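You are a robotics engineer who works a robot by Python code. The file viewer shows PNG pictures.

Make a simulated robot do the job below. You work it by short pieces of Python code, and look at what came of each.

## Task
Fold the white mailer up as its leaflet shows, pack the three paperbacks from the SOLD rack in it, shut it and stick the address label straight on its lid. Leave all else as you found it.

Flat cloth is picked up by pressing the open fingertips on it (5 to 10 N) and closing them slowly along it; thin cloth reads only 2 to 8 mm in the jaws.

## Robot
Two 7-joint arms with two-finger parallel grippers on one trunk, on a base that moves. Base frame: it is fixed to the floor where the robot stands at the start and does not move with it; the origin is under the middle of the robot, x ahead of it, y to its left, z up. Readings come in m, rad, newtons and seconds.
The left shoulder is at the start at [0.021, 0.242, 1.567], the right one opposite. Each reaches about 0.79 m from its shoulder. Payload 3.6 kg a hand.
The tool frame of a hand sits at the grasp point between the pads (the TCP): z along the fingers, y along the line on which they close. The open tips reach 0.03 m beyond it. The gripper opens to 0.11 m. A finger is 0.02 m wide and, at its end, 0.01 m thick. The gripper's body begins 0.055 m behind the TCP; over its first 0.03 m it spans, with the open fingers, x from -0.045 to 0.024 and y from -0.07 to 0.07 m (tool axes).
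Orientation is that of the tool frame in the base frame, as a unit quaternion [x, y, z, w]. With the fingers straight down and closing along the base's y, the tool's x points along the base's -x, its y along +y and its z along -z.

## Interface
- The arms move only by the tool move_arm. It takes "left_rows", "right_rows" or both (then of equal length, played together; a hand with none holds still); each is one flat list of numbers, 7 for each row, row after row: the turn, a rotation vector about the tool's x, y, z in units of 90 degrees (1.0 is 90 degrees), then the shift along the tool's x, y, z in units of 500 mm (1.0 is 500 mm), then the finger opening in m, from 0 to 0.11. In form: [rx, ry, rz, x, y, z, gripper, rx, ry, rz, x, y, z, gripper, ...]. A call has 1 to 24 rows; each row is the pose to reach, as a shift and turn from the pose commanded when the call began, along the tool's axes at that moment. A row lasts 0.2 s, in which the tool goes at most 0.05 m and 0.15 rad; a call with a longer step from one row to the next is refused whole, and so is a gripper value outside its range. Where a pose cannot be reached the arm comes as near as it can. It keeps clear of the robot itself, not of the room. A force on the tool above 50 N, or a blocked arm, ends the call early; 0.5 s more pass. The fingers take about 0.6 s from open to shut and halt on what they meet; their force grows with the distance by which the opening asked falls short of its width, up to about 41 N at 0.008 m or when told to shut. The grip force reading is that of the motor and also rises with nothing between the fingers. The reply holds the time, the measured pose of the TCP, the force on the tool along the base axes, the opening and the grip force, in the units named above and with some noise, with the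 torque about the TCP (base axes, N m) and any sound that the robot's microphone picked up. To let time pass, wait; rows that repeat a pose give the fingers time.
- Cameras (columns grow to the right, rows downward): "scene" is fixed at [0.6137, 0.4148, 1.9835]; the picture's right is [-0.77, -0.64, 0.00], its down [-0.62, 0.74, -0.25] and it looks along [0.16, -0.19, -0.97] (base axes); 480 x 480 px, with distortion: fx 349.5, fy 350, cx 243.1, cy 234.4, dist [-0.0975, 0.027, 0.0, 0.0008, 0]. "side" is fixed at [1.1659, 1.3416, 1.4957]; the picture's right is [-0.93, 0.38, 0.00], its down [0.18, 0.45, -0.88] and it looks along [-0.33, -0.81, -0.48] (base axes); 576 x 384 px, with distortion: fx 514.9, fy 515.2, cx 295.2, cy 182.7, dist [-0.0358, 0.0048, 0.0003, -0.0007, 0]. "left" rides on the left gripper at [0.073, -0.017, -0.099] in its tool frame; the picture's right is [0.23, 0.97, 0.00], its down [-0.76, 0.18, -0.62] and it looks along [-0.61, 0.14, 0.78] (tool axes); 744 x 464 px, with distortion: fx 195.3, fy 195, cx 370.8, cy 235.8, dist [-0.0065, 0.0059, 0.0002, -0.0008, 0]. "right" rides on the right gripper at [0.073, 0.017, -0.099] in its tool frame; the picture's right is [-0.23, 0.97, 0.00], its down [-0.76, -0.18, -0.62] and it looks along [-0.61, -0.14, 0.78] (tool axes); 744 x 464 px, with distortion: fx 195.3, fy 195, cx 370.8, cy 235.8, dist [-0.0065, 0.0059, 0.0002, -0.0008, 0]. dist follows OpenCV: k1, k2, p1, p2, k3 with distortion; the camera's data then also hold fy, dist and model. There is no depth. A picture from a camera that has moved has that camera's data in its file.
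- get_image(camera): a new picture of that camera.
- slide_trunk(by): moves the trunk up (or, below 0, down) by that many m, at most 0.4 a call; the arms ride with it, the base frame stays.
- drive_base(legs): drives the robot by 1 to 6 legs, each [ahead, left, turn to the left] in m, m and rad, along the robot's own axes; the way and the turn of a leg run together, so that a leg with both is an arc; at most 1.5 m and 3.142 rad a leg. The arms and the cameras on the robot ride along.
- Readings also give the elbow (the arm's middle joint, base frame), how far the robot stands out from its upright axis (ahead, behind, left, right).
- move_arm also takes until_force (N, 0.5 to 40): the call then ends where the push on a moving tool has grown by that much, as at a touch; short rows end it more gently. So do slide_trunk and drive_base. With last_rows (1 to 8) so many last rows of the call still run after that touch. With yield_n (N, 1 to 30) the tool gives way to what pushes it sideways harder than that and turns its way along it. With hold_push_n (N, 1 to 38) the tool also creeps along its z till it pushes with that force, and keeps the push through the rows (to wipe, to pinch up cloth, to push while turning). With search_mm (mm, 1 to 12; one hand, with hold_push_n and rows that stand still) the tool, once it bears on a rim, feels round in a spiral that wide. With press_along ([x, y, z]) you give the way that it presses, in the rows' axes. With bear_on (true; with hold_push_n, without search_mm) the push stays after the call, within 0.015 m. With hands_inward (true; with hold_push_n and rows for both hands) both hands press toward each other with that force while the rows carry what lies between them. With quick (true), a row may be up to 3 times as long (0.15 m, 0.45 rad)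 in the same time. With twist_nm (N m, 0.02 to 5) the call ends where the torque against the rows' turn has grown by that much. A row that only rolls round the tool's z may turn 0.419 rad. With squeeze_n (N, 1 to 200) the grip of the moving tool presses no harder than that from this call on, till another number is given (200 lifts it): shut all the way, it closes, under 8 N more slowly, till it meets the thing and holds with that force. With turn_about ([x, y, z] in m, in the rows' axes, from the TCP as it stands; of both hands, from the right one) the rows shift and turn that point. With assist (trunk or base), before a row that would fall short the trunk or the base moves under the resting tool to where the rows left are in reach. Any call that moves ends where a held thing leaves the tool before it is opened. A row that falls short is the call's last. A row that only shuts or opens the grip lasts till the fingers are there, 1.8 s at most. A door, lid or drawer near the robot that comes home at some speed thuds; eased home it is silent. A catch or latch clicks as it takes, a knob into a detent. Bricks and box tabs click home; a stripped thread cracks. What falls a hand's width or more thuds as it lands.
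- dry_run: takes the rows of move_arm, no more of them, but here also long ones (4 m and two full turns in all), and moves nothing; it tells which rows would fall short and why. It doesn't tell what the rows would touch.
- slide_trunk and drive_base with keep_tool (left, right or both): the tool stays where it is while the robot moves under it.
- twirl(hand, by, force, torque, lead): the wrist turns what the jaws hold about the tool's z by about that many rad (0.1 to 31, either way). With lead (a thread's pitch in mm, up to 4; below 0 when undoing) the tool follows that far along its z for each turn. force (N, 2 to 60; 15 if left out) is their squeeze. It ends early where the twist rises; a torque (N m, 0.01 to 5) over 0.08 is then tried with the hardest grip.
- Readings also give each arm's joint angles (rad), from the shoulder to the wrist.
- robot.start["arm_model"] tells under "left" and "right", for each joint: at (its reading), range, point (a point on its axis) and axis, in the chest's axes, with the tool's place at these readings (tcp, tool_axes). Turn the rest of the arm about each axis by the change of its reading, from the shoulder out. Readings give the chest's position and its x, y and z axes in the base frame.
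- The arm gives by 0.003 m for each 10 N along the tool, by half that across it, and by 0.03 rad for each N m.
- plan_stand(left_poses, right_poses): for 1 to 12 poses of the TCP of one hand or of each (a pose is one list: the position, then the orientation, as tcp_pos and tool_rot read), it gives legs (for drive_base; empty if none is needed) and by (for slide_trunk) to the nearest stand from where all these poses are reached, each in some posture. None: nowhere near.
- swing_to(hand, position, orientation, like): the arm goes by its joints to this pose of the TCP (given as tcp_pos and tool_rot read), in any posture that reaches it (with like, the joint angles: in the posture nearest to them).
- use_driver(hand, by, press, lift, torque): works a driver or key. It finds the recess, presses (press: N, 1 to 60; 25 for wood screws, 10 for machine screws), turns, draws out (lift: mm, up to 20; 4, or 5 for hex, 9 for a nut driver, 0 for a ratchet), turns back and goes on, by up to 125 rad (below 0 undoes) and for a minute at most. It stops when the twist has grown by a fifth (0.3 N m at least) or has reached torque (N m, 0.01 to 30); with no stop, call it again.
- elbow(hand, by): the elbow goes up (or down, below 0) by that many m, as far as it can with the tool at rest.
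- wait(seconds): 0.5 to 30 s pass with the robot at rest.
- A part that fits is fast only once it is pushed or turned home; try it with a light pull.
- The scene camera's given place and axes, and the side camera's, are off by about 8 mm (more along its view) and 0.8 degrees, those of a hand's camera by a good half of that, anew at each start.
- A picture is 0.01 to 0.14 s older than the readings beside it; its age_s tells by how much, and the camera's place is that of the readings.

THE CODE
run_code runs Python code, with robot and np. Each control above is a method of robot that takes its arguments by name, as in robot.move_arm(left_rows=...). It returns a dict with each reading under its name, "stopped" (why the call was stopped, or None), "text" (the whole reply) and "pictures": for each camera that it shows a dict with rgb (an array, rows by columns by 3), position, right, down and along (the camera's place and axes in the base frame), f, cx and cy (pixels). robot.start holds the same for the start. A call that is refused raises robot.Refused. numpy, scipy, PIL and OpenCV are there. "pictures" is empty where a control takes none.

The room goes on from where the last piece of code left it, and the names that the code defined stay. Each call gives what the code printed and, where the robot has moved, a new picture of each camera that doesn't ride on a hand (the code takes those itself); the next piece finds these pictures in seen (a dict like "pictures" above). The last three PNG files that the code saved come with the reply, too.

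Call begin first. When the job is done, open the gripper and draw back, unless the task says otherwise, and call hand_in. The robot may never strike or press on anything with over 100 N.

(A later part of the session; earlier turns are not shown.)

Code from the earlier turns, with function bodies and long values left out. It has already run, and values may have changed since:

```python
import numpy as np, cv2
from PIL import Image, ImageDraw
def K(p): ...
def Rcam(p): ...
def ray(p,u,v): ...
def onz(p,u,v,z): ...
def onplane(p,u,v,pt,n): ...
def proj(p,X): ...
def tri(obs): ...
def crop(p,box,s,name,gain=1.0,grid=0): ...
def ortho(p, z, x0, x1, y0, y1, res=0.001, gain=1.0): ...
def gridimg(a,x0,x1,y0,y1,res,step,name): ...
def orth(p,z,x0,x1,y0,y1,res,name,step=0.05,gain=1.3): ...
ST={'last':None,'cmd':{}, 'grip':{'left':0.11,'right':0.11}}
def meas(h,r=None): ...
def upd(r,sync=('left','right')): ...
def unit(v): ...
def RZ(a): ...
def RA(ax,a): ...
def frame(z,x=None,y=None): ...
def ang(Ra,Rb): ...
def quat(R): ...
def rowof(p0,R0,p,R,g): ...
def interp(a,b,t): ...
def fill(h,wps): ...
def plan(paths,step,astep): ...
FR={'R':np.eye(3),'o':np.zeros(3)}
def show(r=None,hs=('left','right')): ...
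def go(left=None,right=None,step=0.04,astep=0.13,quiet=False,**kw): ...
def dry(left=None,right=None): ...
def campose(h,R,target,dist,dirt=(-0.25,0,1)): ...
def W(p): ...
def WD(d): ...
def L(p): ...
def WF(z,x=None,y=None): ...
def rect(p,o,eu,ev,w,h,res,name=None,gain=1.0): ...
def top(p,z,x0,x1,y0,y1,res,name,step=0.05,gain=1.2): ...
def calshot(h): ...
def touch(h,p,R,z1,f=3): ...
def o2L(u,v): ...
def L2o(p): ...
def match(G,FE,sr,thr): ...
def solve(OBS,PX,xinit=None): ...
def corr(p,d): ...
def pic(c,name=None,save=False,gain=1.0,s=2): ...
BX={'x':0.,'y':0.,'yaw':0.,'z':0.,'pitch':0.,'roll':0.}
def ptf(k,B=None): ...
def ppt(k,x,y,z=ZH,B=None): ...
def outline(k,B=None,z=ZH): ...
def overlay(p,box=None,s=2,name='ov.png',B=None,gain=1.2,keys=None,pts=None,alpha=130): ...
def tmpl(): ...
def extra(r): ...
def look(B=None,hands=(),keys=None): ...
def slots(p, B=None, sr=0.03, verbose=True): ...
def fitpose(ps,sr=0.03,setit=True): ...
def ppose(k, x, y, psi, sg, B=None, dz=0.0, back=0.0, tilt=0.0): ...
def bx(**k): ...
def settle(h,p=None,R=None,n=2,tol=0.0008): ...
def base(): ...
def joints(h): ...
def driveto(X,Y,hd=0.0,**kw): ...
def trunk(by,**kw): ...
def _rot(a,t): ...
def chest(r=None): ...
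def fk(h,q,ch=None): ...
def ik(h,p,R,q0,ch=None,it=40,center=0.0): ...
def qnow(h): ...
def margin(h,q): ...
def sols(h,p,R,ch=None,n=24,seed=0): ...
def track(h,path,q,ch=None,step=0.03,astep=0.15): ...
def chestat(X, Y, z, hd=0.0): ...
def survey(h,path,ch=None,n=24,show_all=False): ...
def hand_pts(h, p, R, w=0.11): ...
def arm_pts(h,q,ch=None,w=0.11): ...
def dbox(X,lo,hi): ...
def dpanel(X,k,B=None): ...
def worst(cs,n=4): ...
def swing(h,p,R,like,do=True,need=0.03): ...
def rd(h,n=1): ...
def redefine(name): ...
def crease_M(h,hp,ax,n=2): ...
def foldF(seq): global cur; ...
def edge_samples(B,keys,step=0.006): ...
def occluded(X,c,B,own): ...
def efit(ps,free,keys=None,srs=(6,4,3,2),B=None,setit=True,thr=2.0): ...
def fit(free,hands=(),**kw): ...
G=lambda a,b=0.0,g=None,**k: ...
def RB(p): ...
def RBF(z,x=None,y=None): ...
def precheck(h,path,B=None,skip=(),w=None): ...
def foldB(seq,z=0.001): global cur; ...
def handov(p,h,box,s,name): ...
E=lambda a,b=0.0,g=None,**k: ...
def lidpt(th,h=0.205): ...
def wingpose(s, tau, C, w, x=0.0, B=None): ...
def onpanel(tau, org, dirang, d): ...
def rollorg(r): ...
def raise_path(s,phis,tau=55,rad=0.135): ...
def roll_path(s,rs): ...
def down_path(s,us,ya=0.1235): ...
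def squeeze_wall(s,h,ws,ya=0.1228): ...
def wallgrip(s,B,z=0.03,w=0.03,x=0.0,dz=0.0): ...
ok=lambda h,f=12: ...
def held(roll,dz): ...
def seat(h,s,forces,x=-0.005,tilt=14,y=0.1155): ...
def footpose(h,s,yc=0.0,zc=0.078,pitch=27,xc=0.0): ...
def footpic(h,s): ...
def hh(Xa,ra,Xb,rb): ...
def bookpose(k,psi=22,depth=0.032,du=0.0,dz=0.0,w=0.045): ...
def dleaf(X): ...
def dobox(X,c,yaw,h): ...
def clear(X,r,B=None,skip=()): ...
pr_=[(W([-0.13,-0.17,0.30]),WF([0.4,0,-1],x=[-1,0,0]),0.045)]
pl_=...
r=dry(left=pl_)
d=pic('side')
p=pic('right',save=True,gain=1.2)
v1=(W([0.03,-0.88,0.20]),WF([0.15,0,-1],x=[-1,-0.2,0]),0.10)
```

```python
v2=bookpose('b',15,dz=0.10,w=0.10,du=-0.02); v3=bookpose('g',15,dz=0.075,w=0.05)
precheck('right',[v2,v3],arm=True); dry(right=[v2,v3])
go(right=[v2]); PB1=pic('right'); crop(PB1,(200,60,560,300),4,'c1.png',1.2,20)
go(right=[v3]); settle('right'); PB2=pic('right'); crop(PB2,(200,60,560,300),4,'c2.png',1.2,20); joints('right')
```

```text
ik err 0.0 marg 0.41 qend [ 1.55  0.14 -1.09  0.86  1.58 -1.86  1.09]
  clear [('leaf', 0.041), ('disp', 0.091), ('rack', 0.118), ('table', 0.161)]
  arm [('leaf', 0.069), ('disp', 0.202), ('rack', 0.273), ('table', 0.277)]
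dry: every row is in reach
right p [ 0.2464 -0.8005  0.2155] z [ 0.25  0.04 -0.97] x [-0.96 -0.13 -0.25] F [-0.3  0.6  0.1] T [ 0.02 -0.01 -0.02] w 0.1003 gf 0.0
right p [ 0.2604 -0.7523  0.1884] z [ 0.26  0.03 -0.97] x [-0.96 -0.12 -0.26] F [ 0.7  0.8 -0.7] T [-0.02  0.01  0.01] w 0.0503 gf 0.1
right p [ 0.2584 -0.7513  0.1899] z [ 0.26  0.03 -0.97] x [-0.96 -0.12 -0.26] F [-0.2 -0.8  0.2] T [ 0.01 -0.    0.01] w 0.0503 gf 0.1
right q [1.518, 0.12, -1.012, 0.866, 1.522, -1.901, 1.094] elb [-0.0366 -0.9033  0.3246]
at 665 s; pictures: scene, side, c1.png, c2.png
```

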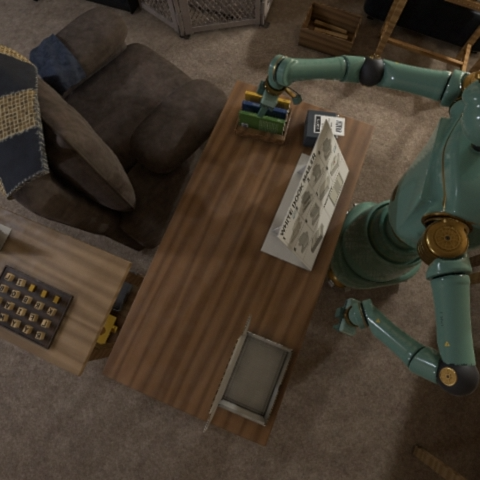

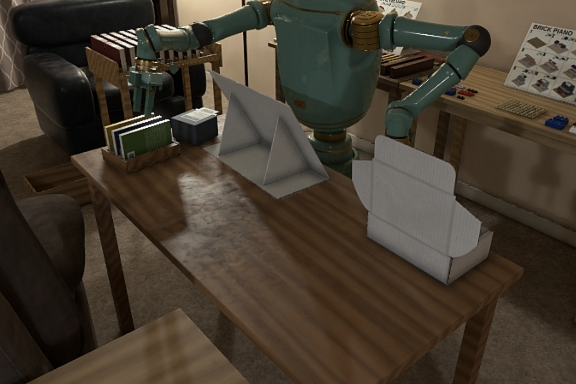

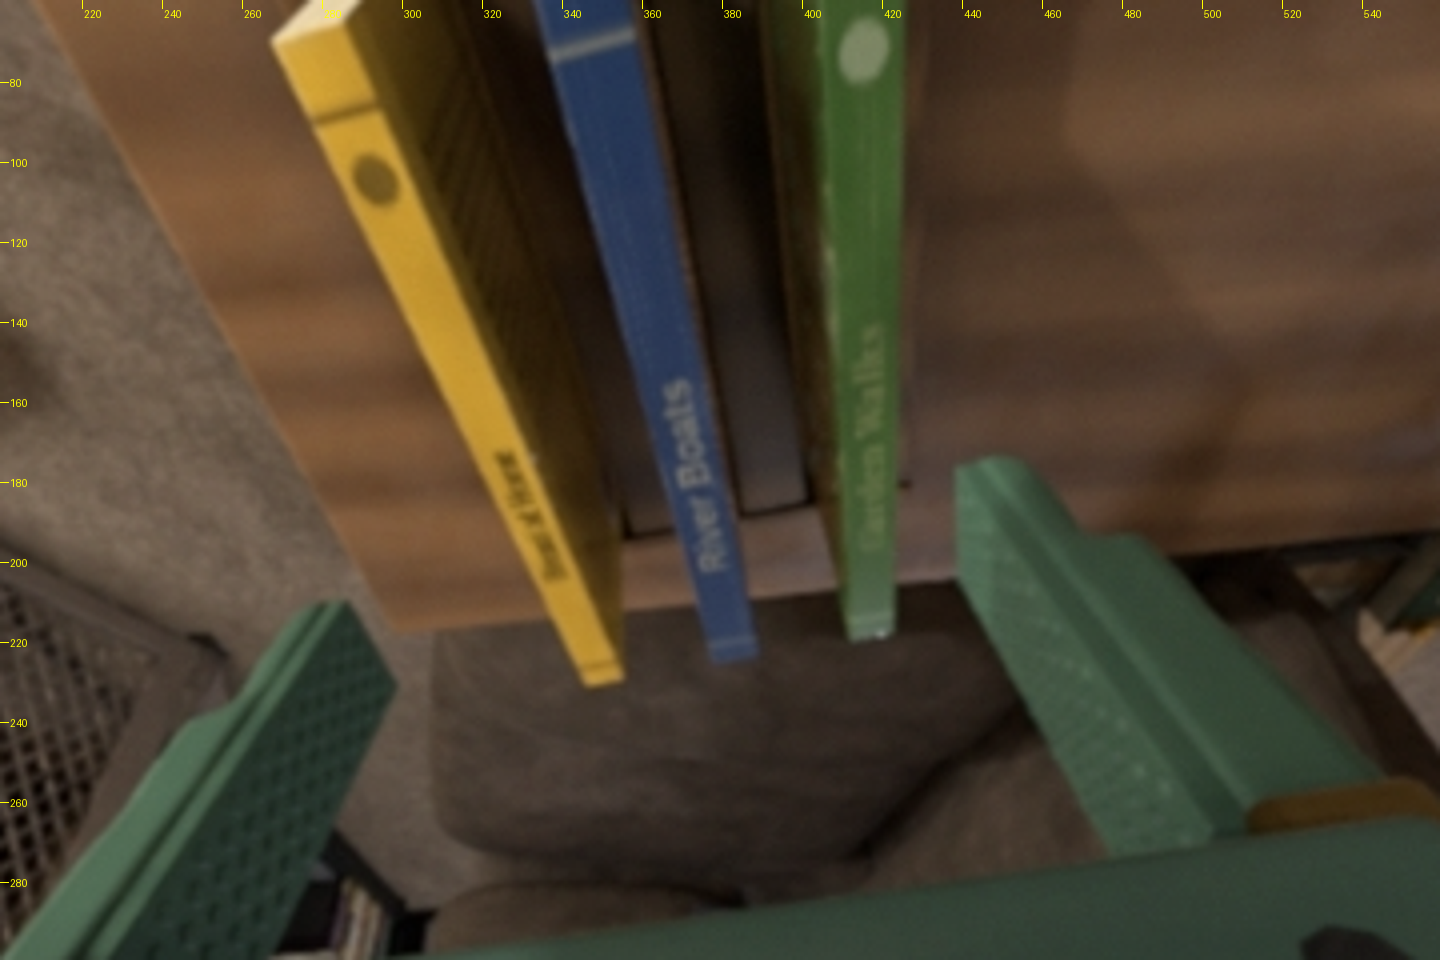

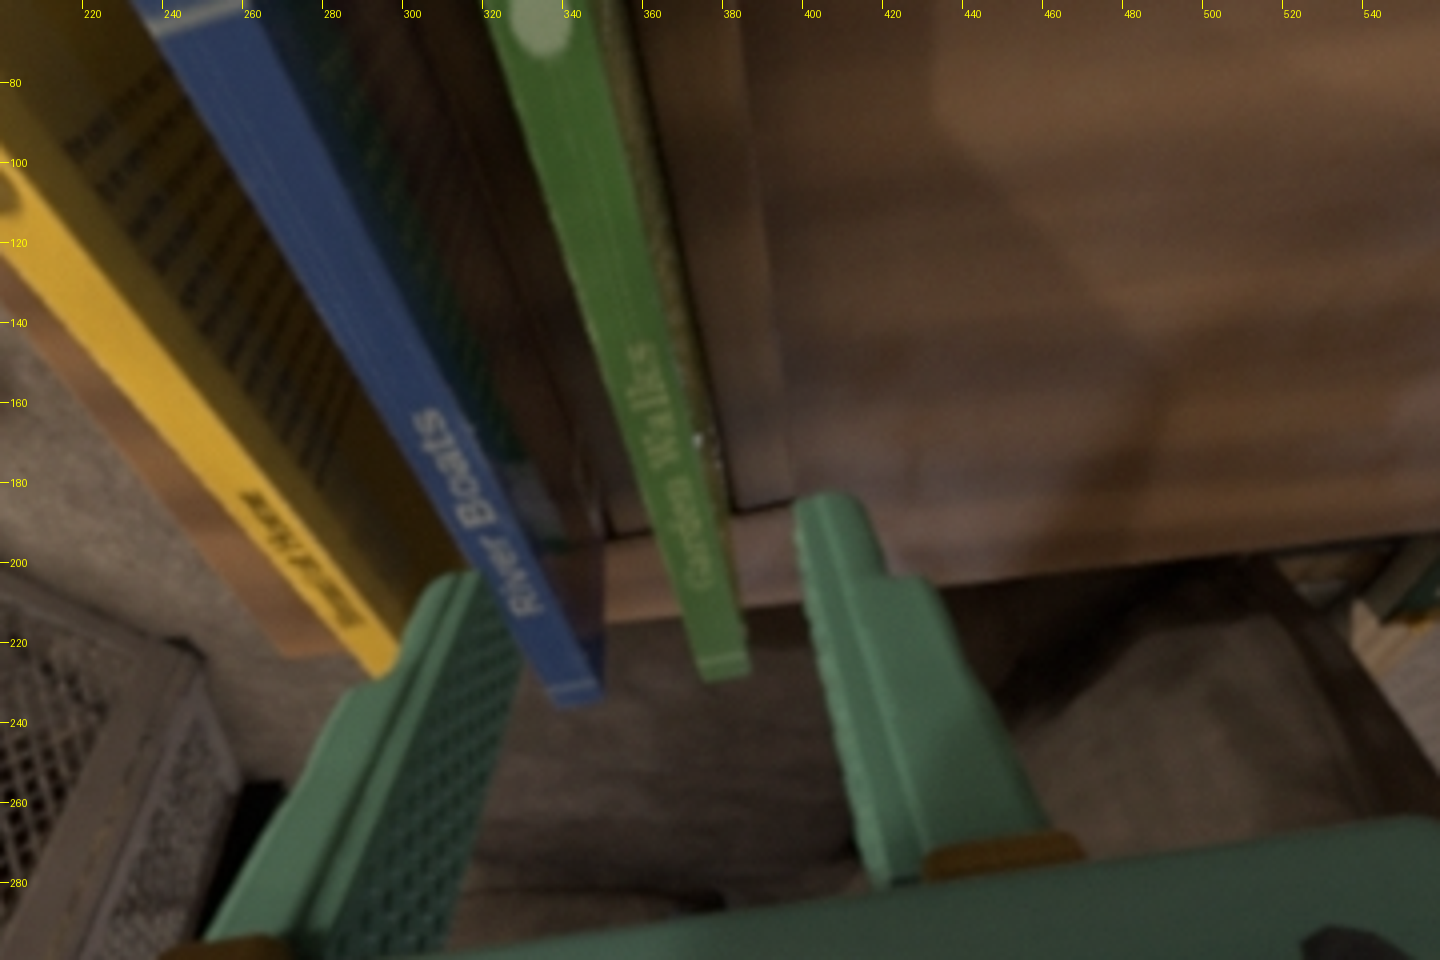

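```python
ims=[]
for P in (PB1,PB2):
    top(P,0.119,0.16,0.38,-0.885,-0.715,0.00025,'_t.png',step=0.02,gain=1.4); ims.append(np.array(Image.open('_t.png')))
Image.fromarray(np.hstack(ims)).save('c1.png')
c4=lambda u,v:(200+u/4-0.5,60+v/4-0.5)
for k,(a_,b_) in {'g far L':((895,638),(751,672)),'g far R':((849,642),(702,682)),'b far L':((759,657),(606,698)),'b far R':((713,665),(556,710))}.items():
    X,e=tri([(PB1,*c4(*a_)),(PB2,*c4(*b_))]); print(k,L(X),e)
```

```text
g far L [ 0.3496 -0.7312  0.1177] [0.0009, 0.0009]
g far R [ 0.3501 -0.7457  0.1181] [0.0001, 0.0001]
b far L [ 0.3542 -0.7745  0.1171] [0.0001, 0.0001]
b far R [ 0.3544 -0.7896  0.119 ] [0.0003, 0.0003]
at 665 s; pictures: _t.png, c1.png
```

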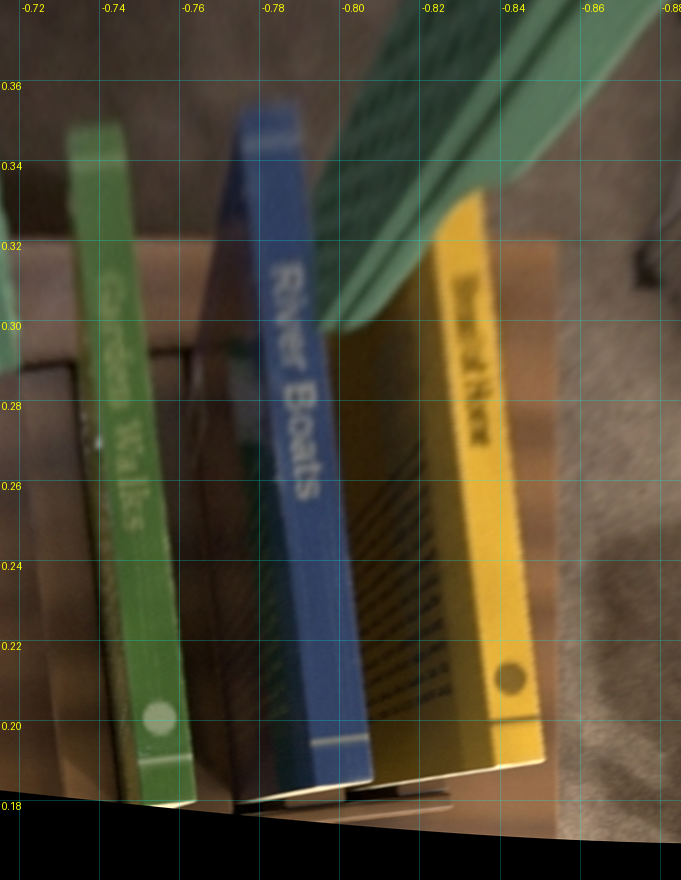

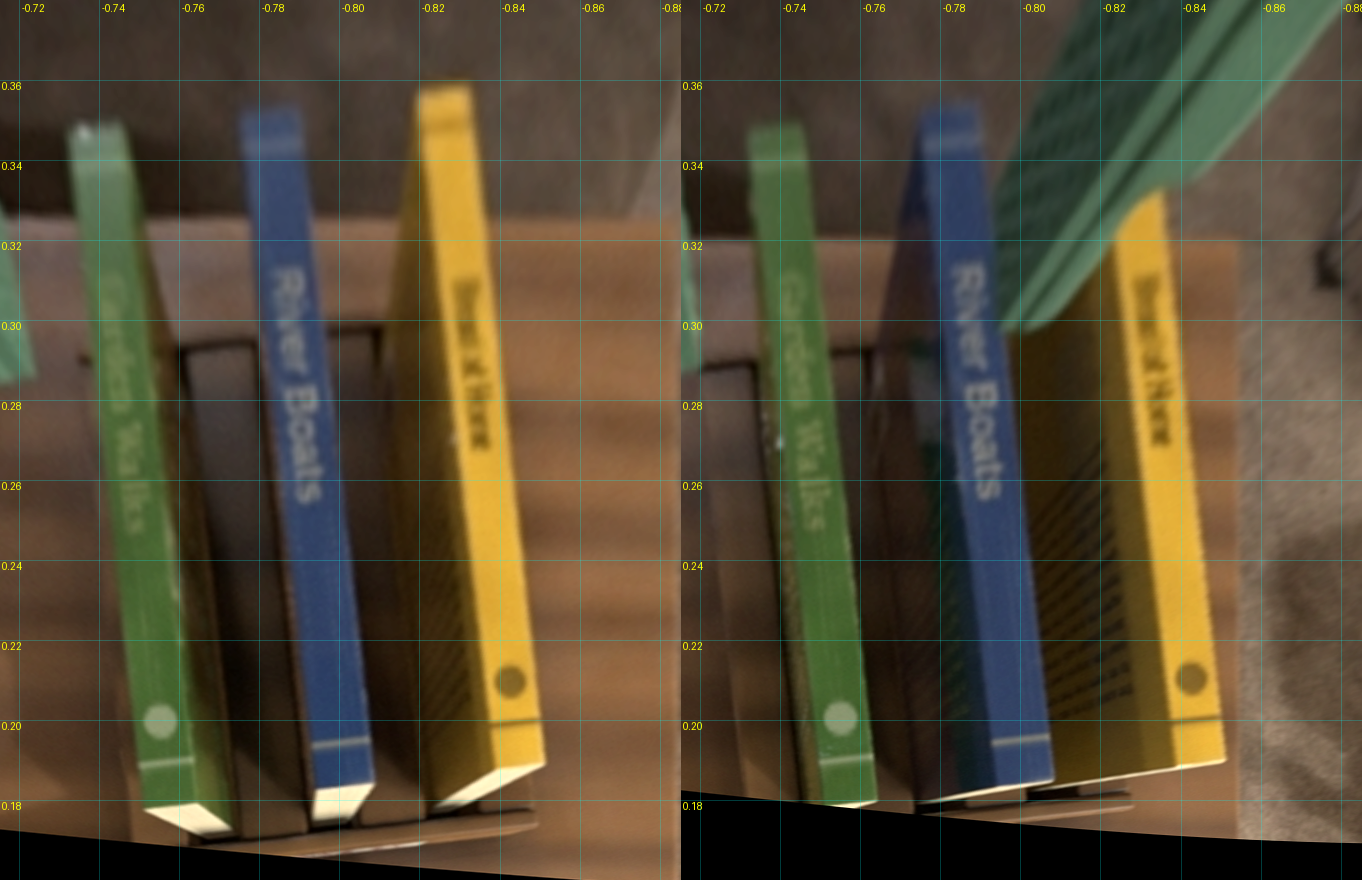

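```python
BK={'g':dict(c=np.array([0.264,-0.7484,0.1185]),yaw=6.3,t=0.0138),'b':dict(c=np.array([0.268,-0.7919,0.1185]),yaw=6.2,t=0.0152),'y':dict(c=np.array([0.273,-0.8354,0.1185]),yaw=6.3,t=0.013)}
PSI=12
def pick(k):
    a=bookpose(k,PSI,0.030,dz=0.045,w=0.032); b=bookpose(k,PSI,0.030,w=0.032)
    precheck('right',[a,b],arm=True); r=dry(right=[a,b])
    if 'every row' not in r['text']: return
    go(right=[a],quiet=True); settle('right',a[0],a[1])
    go(right=[b],step=0.005,until_force=4)
    if not ST['ok']: return
    settle('right',b[0],b[1],n=1)
    go(right=[(None,None,0.0)]*5,squeeze_n=28)
pick('g')
P=pic('right'); crop(P,(200,20,560,300),4,'c1.png',1.2,20)
```

```text
ik err 0.0 marg 0.44 qend [ 1.46  0.04 -1.06  0.65  1.44 -1.71  0.94]
  clear [('rack', 0.044), ('leaf', 0.067), ('table', 0.087), ('disp', 0.125)]
  arm [('leaf', 0.036), ('disp', 0.175), ('rack', 0.214), ('table', 0.251)]
dry: every row is in reach
right p [ 0.2613 -0.7481  0.163 ] z [ 0.21  0.02 -0.98] x [-0.97 -0.11 -0.21] F [-1.1 -0.2  0. ] T [-0.01 -0.02  0.  ] w 0.0325 gf 0.1
right p [ 0.2613 -0.7487  0.1192] z [ 0.21  0.02 -0.98] x [-0.97 -0.1  -0.21] F [-0.4  0.8  1.1] T [-0.02 -0.03 -0.03] w 0.0325 gf 0.1
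right p [ 0.2631 -0.7501  0.1181] z [ 0.21  0.02 -0.98] x [-0.97 -0.1  -0.21] F [0.2 0.2 1.2] T [0.03 0.01 0.01] w 0.0325 gf 0.0
right p [ 0.2632 -0.7496  0.118 ] z [ 0.2   0.02 -0.98] x [-0.97 -0.1  -0.21] F [-0.8 -0.5  1.6] T [0. 0. 0.] w 0.0135 gf 24.9
at 673 s; pictures: scene, side, c1.png
```

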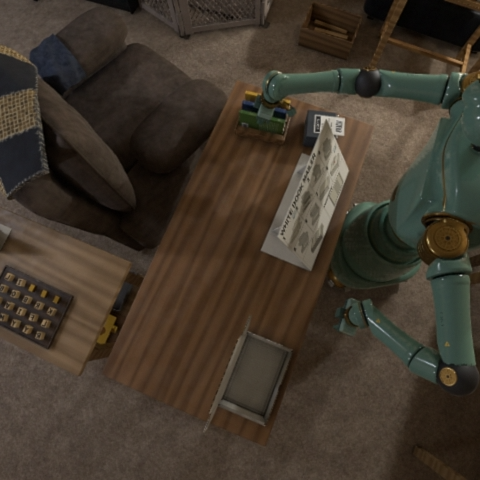

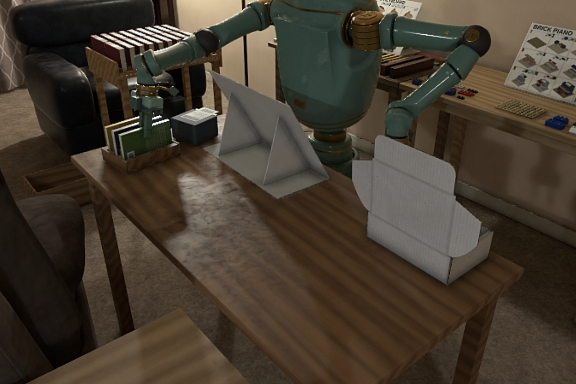

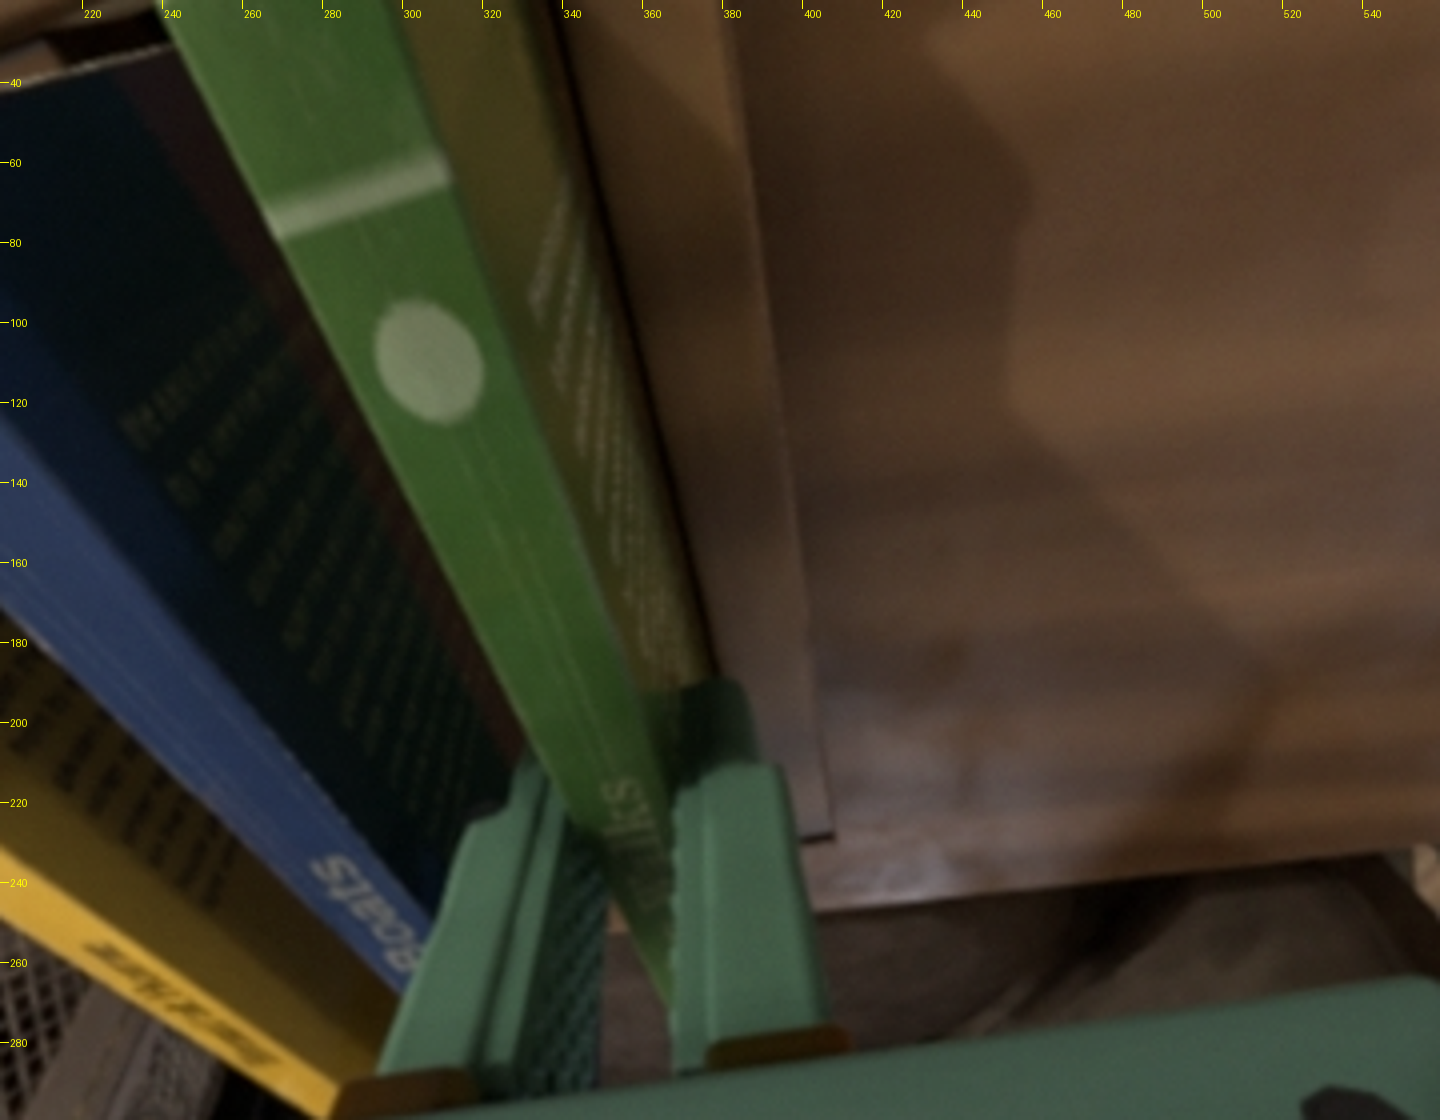

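```python
HB={}
def lift(k):
    upd(robot.wait(seconds=0.5),sync=('right',)); p,R=meas('right'); b=BK[k]
    Rb=FR['R']@RZ(b['yaw']); c=W(b['c']); c=c+R[:,1]*((p-c)@R[:,1])
    HB.update(k=k,R=R.T@Rb,c=R.T@(c-p),t=b['t'])   # book frame in tool: origin mid-spine top; u long, v left, w up
    go(right=[(p+[0,0,0.05],R)],step=0.005,until_force=6)
    if ST['ok']: go(right=[(p+[0,0,0.14],R)],step=0.02)
    upd(robot.wait(seconds=0.6),sync=()); print('mean F',ST['last']['right_mean force'])
lift('g')
BW=0.109
def bookpts(p=None,R=None,w=None):
    if p is None: p,R=meas('right')
    w=w or BW
    return np.array([p+R@(HB['c']+HB['R']@[su*0.0857,sv*HB['t']/2,-sw*w]) for su in (1,-1) for sv in (1,-1) for sw in (0,1)])
def bookov(P,name,half=50,s=8):
    X=bookpts(); uv=proj(P,X); c=uv.mean(0).astype(int); box=(c[0]-half,c[1]-half,c[0]+half,c[1]+half)
    im=crop(P,box,s,'_tmp.jpg',1.4,10); dr=ImageDraw.Draw(im)
    for u,v in (uv-box[:2]+.5)*s: dr.ellipse([u-3,v-3,u+3,v+3],outline='red')
    im.save(name)
d=pic('side'); bookov(d,'c1.png')
```

```text
right p [ 0.2616 -0.7484  0.1683] z [ 0.2   0.02 -0.98] x [-0.97 -0.1  -0.21] F [-0.2 -0.6 -3.3] T [-0.02 -0.03 -0.01] w 0.0135 gf 25.4
right p [ 0.2608 -0.7497  0.2578] z [ 0.2   0.02 -0.98] x [-0.97 -0.1  -0.21] F [-0.5 -0.5 -1.3] T [ 0.02  0.02 -0.03] w 0.0135 gf 24.8
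mean F [0.15, -0.03, -1.22]
at 678 s; pictures: scene, side, c1.png
```

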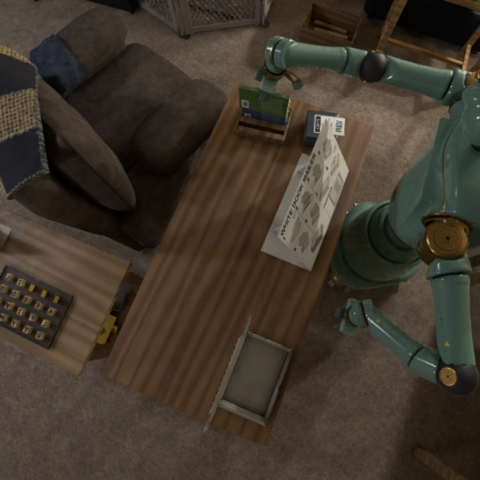

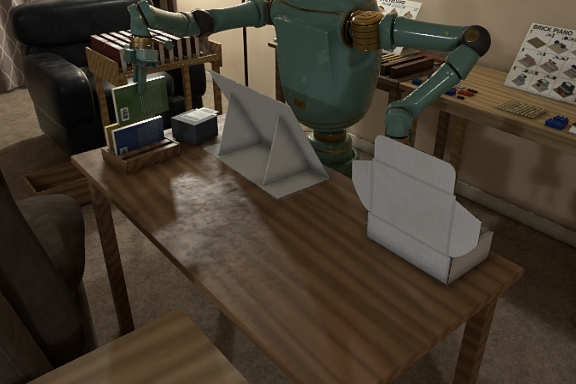

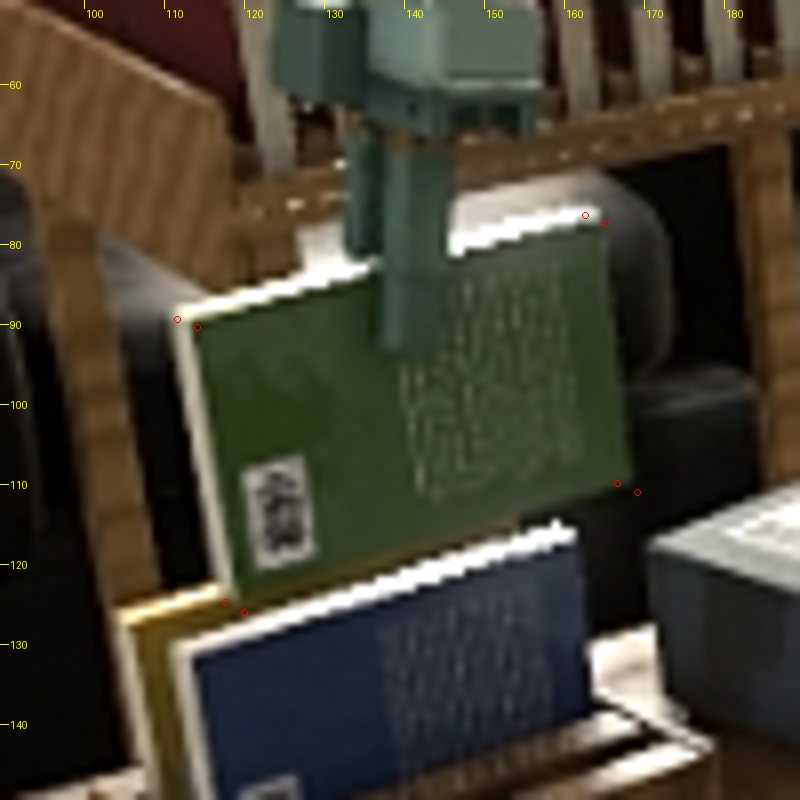

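```python
BW=0.106
def boxbook(th,B=None):
    t=np.radians(th); u=np.array([0,1.,0]); w=np.array([-np.cos(t),0,np.sin(t)]); v=np.cross(w,u)
    return FR['R']@RZ((B or BX)['yaw'])@np.array([u,v,w]).T
def holdpose(th,xc,zc,yc=0.0):
    Rb=boxbook(th); o=W(BP(xc,yc,zc))-Rb[:,1]*HB['t']/2+Rb[:,2]*BW
    R=Rb@HB['R'].T; return (o-R@HB['c'],R,0.0)
def lowpose(th,phi,o,w,xc,z0,yc=0.0,dx=0.0,dz=0.0):
    # lower pad leaning at phi; the spine's lower edge touches it o from its tip
    t=np.radians(th); E=np.array([xc-BW*np.cos(t)+dx,yc,z0+BW*np.sin(t)+dz])
    Rb=boxbook(phi); R=Rb@HB['R'].T
    org=W(BP(*E))-Rb[:,1]*w/2+Rb[:,2]*(0.030-o)
    return (org-R@HB['c'],R,w)
def layplan(xc,z0,yc=0.0):
    app=[holdpose(62,xc-0.045,0.11,yc),holdpose(52,xc-0.008,z0+0.035,yc),holdpose(50,xc,z0+0.008,yc)]
    low=[lowpose(*a,xc,z0,yc) for a in ((50,50,0.030,0.020),(49,52,0.028,0.028),(45,56,0.025,0.036),(40,61,0.022,0.045),(35,66,0.020,0.054),(30,71,0.018,0.062),(25,75,0.016,0.07),(20,79,0.014,0.078))]
    low+=[lowpose(20,83,0.014,0.085,xc,z0,yc,dx=-0.007)]
    out=[lowpose(20,82,0.014,0.07,xc,z0,yc,dx=-0.007,dz=0.07),lowpose(20,75,0.014,0.06,xc,z0,yc,dx=-0.06,dz=0.14)]
    return app,low,out
app,low,out=layplan(0.060,0.003)
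for nm,pth in (('app',app),('low',low),('out',out)):
    print(nm,[worst([clear(*hand_pts('right',p,R,max(g,0.014)))],1)[0] for p,R,g in pth])
def carrypose(): 
    Rb=RBF([0,0,1],x=[0,1,0]); Rb=Rb@RA([1,0,0],0); Rb=RZ(np.degrees(ST['last']['robot x, y, heading'][2]))@RA([0,1,0],-15)@frame([0,0,1],x=[0,1,0]); R=Rb@HB['R'].T
    return (RB([0.39,-0.20,0.29]),R,0.0)
p0,R0=meas('right'); cp=carrypose()
ret=[(W([0.22,-0.88,0.27]),R0,0.0),(W([0.06,-0.90,0.28]),FR['R']@RZ(40)@FR['R'].T@R0,0.0),(W([-0.02,-0.89,0.29]),cp[1],0.0),cp]
precheck('right',ret,arm=True,w=0.014); dry(right=ret)
o=track('right',[meas('right')]+[x[:2] for x in ret],qnow('right')); qc=o[-1][0]
def bookclear(pth): return worst([clear(np.array([L(x) for x in bookpts(p,R)]),np.zeros(8)) for p,R,g in plan({'right':pth},0.02,0.1)['right']])
print(bookclear(ret))
for Xb,Yb in ((-0.52,0.1),(-0.52,0.2),(-0.55,0.25),(-0.52,0.0)):
    ch=chestat(Xb,Yb,0.387); st=(W([Xb+0.39,Yb-0.2,0.29]),cp[1])
    o=track('right',[st]+[x[:2] for x in app+low+out],qc,ch); print(Xb,Yb,round(max(x[1] for x in o),4),round(min(x[2] for x in o),2),o[3][0].round(2),o[-3][0].round(2),worst([clear(*[a[-14:] for a in arm_pts('right',x[0],ch)]) for x in o],2))
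```

```text
app [('lid', 0.085), ('F', 0.055), ('F', 0.022)]
low [('F', 0.016), ('F', 0.021), ('F', 0.026), ('F', 0.028), ('F', 0.022), ('F', 0.018), ('F', 0.013), ('F', 0.01), ('F', 0.007)]
out [('F', 0.029), ('F', 0.091)]
  ik err 0.0 marg 0.1 qend [ 1.44  0.98 -0.84  2.41  2.35 -2.18  0.51]
  clear [('leaf', 0.085), ('disp', 0.167), ('rack', 0.186), ('table', 0.229)]
  arm [('leaf', 0.111), ('disp', 0.236), ('table', 0.294), ('rack', 0.325)]
dry: every row is in reach
[('leaf', 0.019), ('disp', 0.088), ('rack', 0.111), ('table', 0.154)]
-0.52 0.1 0.0 0.13 [ 1.09  0.37 -1.39  2.01  0.86 -1.79  0.43] [ 1.16  0.31 -1.29  1.69  1.52 -1.77  0.24] [('T', 0.07), ('lid', 0.071)]
-0.52 0.2 0.0 0.12 [ 0.84  0.64 -1.09  2.19  0.83 -1.68  0.13] [ 1.    0.55 -1.08  1.85  1.56 -1.85  0.1 ] [('T', 0.07), ('lid', 0.071)]
-0.55 0.25 0.0 0.13 [ 0.73  0.7  -0.87  2.13  0.87 -1.55 -0.12] [ 0.95  0.6  -0.93  1.76  1.59 -1.86 -0.09] [('T', 0.07), ('lid', 0.071)]
-0.52 0.0 0.0 0.13 [ 1.25  0.06 -1.56  1.73  0.92 -1.77  0.59] [ 1.26  0.01 -1.4   1.41  1.5  -1.69  0.28] [('T', 0.07), ('lid', 0.071)]
at 678 s; pictures: scene, side
```

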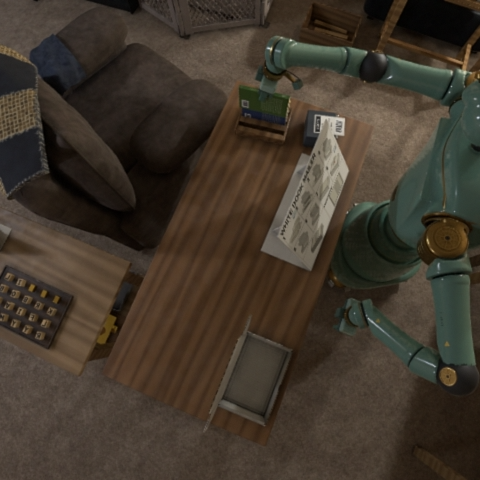

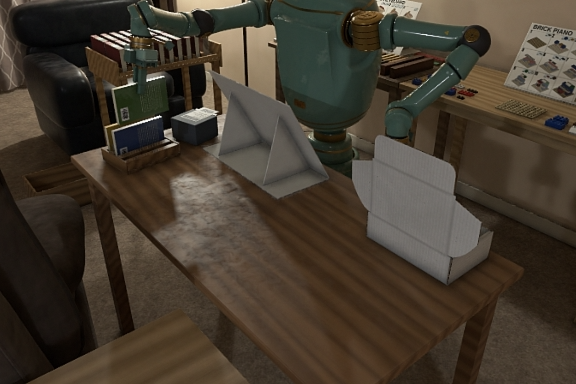

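```python
def carrypose(): 
    Rb=RZ(np.degrees(ST['last']['robot x, y, heading'][2]))@RA([0,1,0],-15)@frame([0,0,1],x=[0,1,0]); R=Rb@HB['R'].T
    return (RB([0.40,-0.245,0.29]),R,0.0)
def carry():
    p0,R0=meas('right'); cp=carrypose()
    ret=[(W([0.22,-0.89,0.27]),R0,0.0),(W([0.06,-0.91,0.28]),FR['R']@RZ(40)@FR['R'].T@R0,0.0),cp]
    print(bookclear(ret)); r=dry(right=ret)
    if 'every row' not in r['text']: return
    go(right=ret,step=0.03,astep=0.1)
    if not ST['ok']: return
    driveto(-0.53,-0.65,0); driveto(-0.53,0.10,0); show(hs=['right'])
carry()
fit('x y yaw lid'); d=pic('side'); s=pic('scene'); bookov(s,'c1.png',40,10)
```

```text
[('leaf', 0.064), ('disp', 0.088), ('rack', 0.111), ('table', 0.154)]
dry: every row is in reach
right p [-0.0295 -0.8927  0.2905] z [ 0.25  0.21 -0.94] x [ 0.06 -0.98 -0.2 ] F [ 0.5 -0.7 -2.2] T [0.03 0.03 0.01] w 0.0135 gf 24.7
base L [-0.5272 -0.6483] hd 0.1 chest [-0.4599 -0.6508  0.3853] elb [-0.5525 -0.1169  0.3914] [-0.2803 -1.1519  0.3112]
base L [-0.5386  0.109 ] hd 0.9 chest [-0.4669  0.1085  0.3846] elb [-0.5677  0.6417  0.3906] [-0.281  -0.3892  0.3126]
right p [-0.1302 -0.1313  0.2883] z [ 0.25  0.21 -0.94] x [ 0.07 -0.98 -0.2 ] F [ 0.3 -0.1 -1.4] T [ 0.01 -0.01 -0.01] w 0.0135 gf 25.2
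fit {'x': -0.0345, 'y': 0.097, 'yaw': -0.5, 'lid': -0.6} med px 0.46 n 311
at 689 s; pictures: scene, side, c1.png
```

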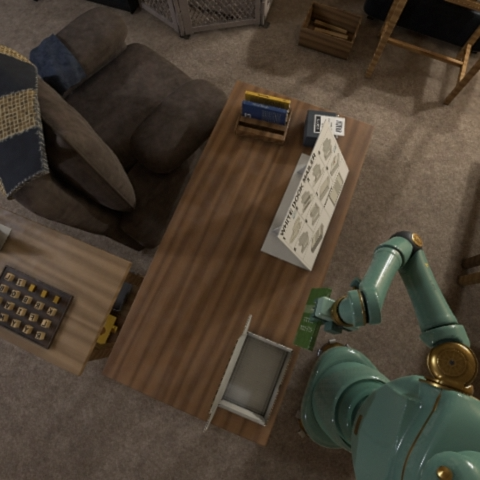

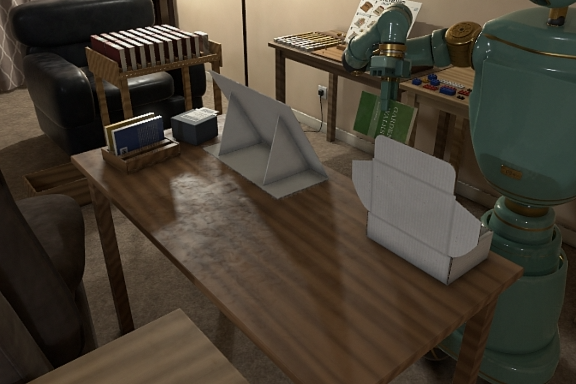

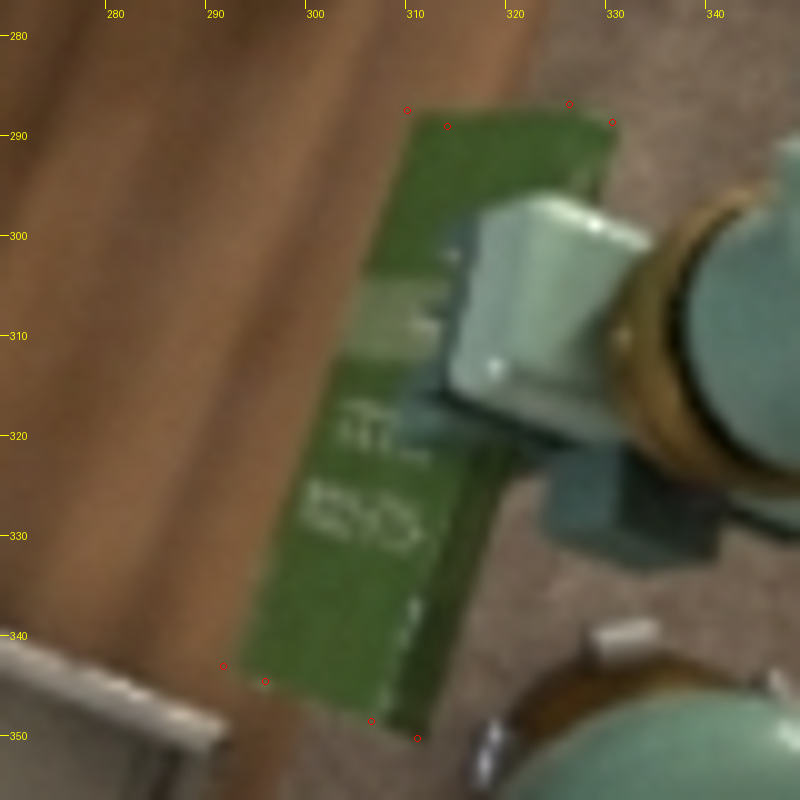

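```python
BX.update(x=-0.0408,y=0.0968,yaw=-0.5,lid=-2.8)
app,low,out=layplan(0.060,0.003)
pre=[holdpose(70,-0.03,0.15,-0.03),app[0]]
precheck('right',pre,arm=True,w=0.014); print(bookclear(pre)); dry(right=pre+app[1:]+low+out)
go(right=pre,step=0.03); settle('right',app[0][0],app[0][1])
P=pic('right'); efit([P],'x y yaw'.split(),keys=['base','F','B','IR','IL','MR','ML','SR'],setit=False); fit('x y yaw lid',hands=('right',))
overlay(P,(0,0,744,400),2,'right.png',pts=[L(x) for x in bookpts()])
```

```text
ik err 0.0 marg 0.14 qend [ 1.32  0.35 -1.17  2.12  1.59 -2.2   0.66]
  clear [('lid', 0.085), ('T', 0.089), ('F', 0.108), ('dL', 0.131)]
  arm [('leaf', 0.12), ('T', 0.169), ('dR', 0.179), ('lid', 0.186)]
[('ML', 0.044), ('MR', 0.044), ('IL', 0.044), ('IR', 0.044)]
dry: every row is in reach
right p [-0.0714  0.0985  0.2084] z [ 0.46  0.2  -0.87] x [ 0.08 -0.98 -0.18] F [-0.3  0.9 -2.3] T [0.   0.04 0.01] w 0.0135 gf 25.0
right p [-0.0696  0.0983  0.2066] z [ 0.47  0.2  -0.86] x [ 0.09 -0.98 -0.18] F [-0.1  0.3 -0.6] T [0.04 0.05 0.02] w 0.0135 gf 25.2
fit {'x': -0.0421, 'y': 0.1086, 'yaw': -0.7} med px 0.30 n 72
fit {'x': -0.0415, 'y': 0.0955, 'yaw': -0.2, 'lid': -2.7} med px 0.48 n 370
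at 695 s; pictures: scene, side, right.png
```

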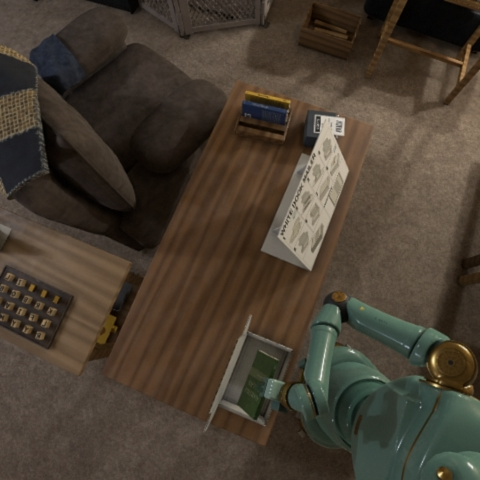

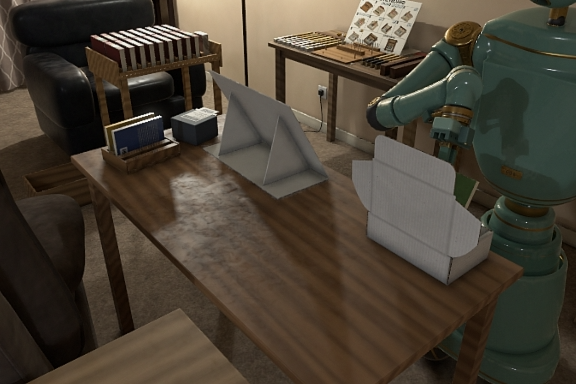

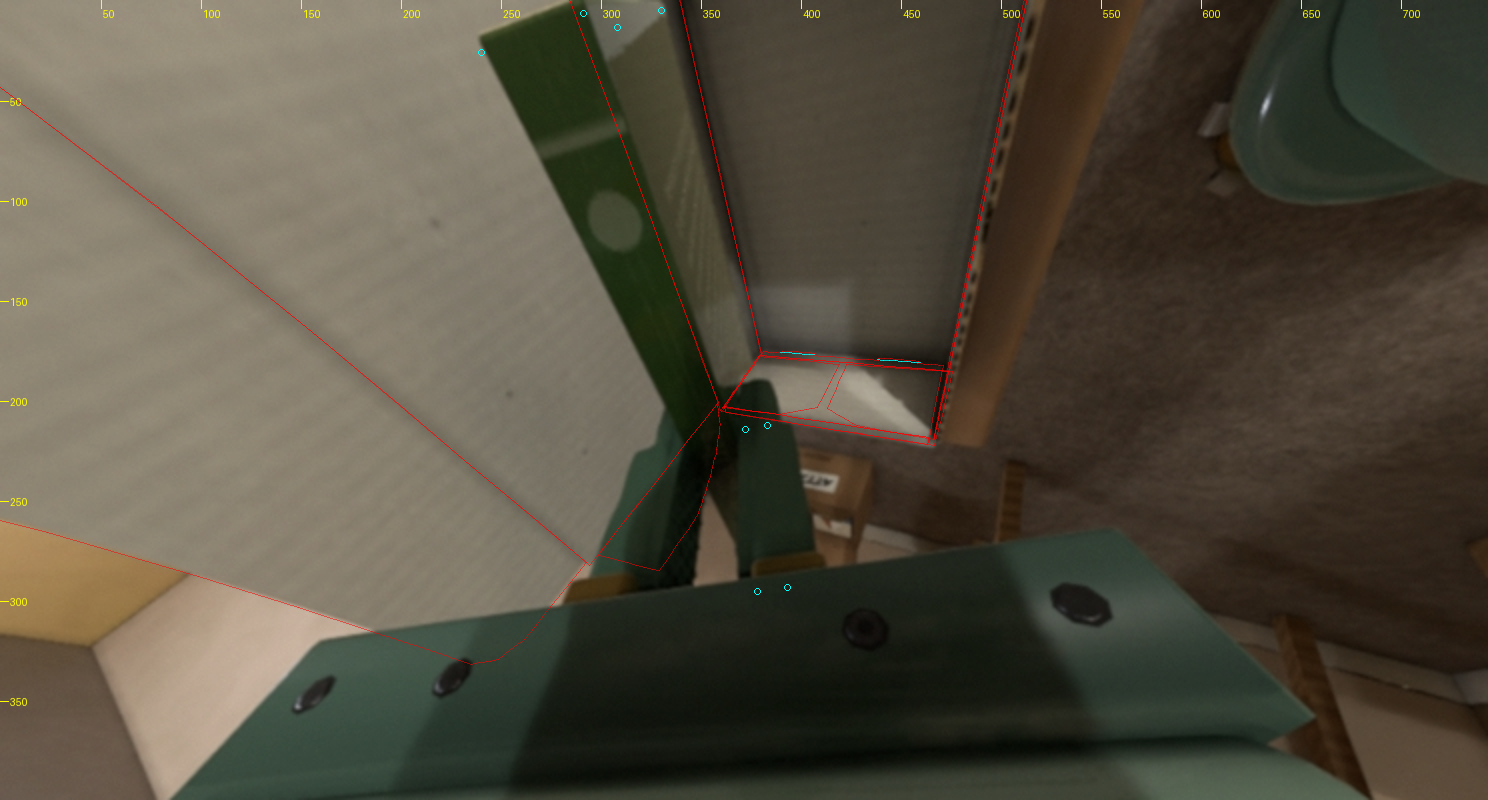

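```python
BX.update(x=-0.0418,y=0.0965,yaw=-0.4)
def layA(xc,z0,yc=0.0):
    global app,low,out
    app,low,out=layplan(xc,z0,yc)
    go(right=[app[1]],step=0.02,astep=0.06,quiet=True); go(right=[app[2]],step=0.006,until_force=2.5,quiet=True)
    if not ST['ok']: show(hs=['right']); return
    settle('right',app[2][0],app[2][1])
    go(right=[holdpose(50,xc,z0-0.005,yc)],step=0.001,until_force=1.3)
    X=np.array([RZ(-BX['yaw'])@(L(x)-[BX['x'],BX['y'],0]) for x in bookpts()]); print('fore-edge corners (box)',X[1::2].round(4).tolist())
layA(0.060,0.003)
P=pic('right'); overlay(P,(100,0,644,330),2.5,'right.png',pts=[L(x) for x in bookpts()])
```

```text
right p [-0.0437  0.0955  0.0959] z [ 0.63  0.19 -0.75] x [ 0.12 -0.98 -0.15] F [-0.4  0.2 -0.6] T [-0.02  0.01  0.01] w 0.0135 gf 25.2
  >> stopped in row 8 (right hand): the force on the tool changed by as much as was asked; the commanded pose now lies on the row's line, as far along as the tool got
right p [-0.0453  0.0946  0.0904] z [ 0.63  0.19 -0.75] x [ 0.12 -0.98 -0.15] F [-1.6  0.7 -2.5] T [ 0.02  0.03 -0.03] w 0.0135 gf 24.7
fore-edge corners (box) [[0.0597, 0.0837, 0.0046], [0.0702, 0.0837, 0.0135], [0.0587, -0.0877, 0.0058], [0.0693, -0.0877, 0.0147]]
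at 702 s; pictures: scene, side, right.png
```

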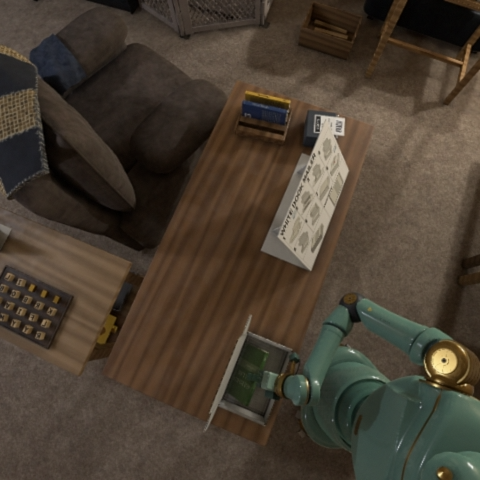

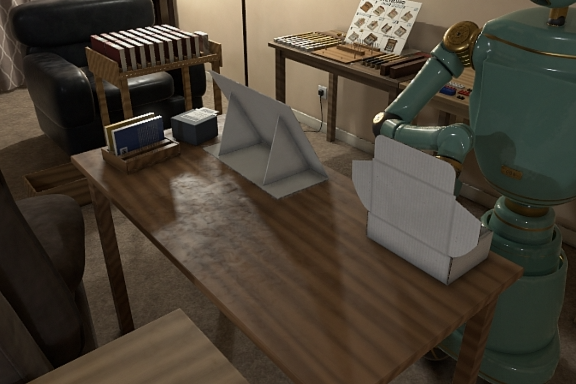

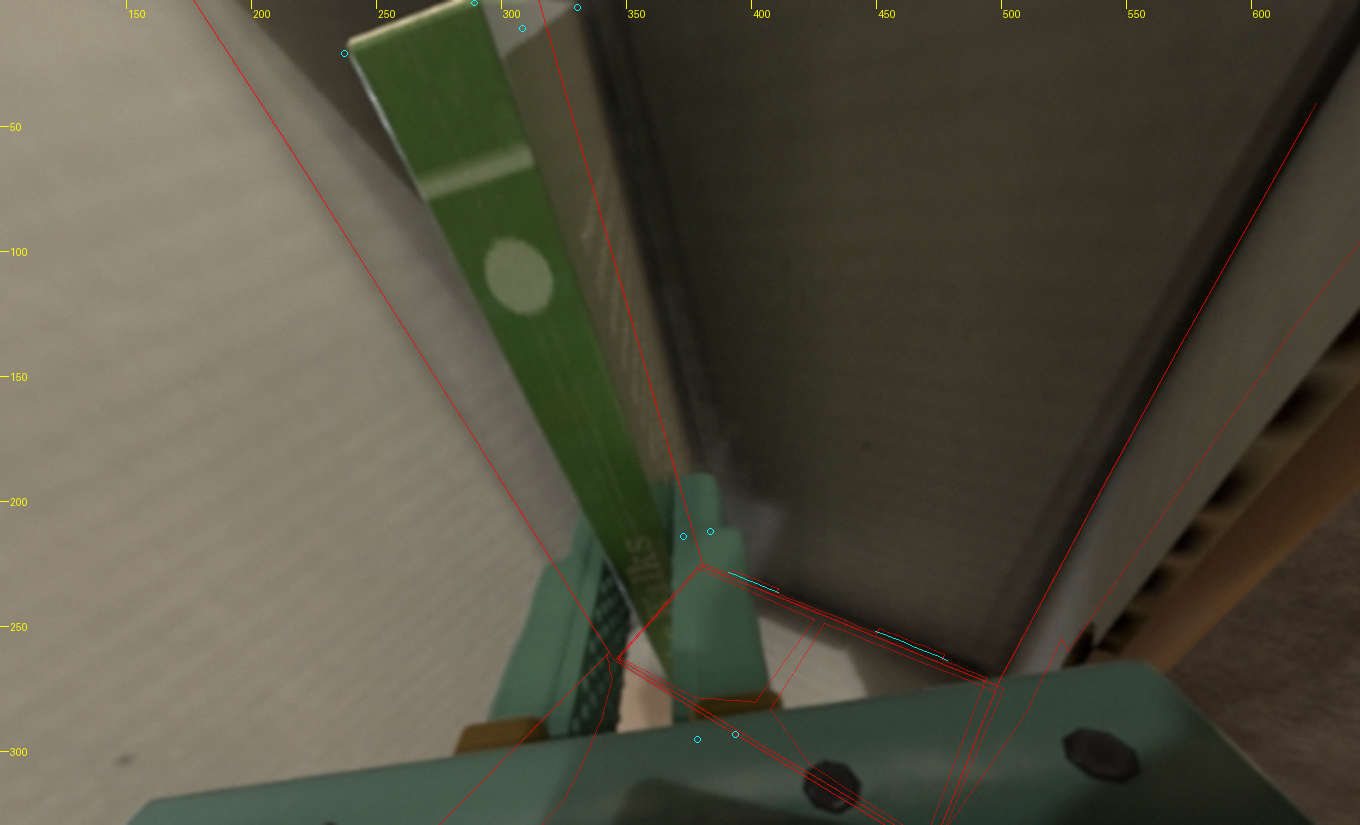

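```python
def layB():
    go(right=[low[0],low[0],low[0]]+low[1:5],step=0.005,astep=0.05)
    Pa=pic('right')
    go(right=low[5:],step=0.004,astep=0.05)
    Pb=pic('right')
    im=Image.new('RGB',(1488,560)); im.paste(crop(Pa,(190,0,562,280),2,'_tmp.jpg',1.5),(0,0)); im.paste(crop(Pb,(190,0,562,280),2,'_tmp.jpg',1.5),(744,0)); im.save('c1.png')
layB()
```

```text
right p [-0.0465  0.0974  0.0825] z [ 0.4   0.21 -0.89] x [ 0.08 -0.98 -0.19] F [-1.2 -1.  -0.7] T [ 0.01 -0.    0.02] w 0.0539 gf 0.3
right p [-0.0459  0.0961  0.0613] z [ 0.12  0.21 -0.97] x [ 0.01 -0.98 -0.21] F [-0.8  0.5  0.2] T [-0.    0.02  0.01] w 0.0854 gf 0.1
at 707 s; pictures: scene, side, c1.png
```

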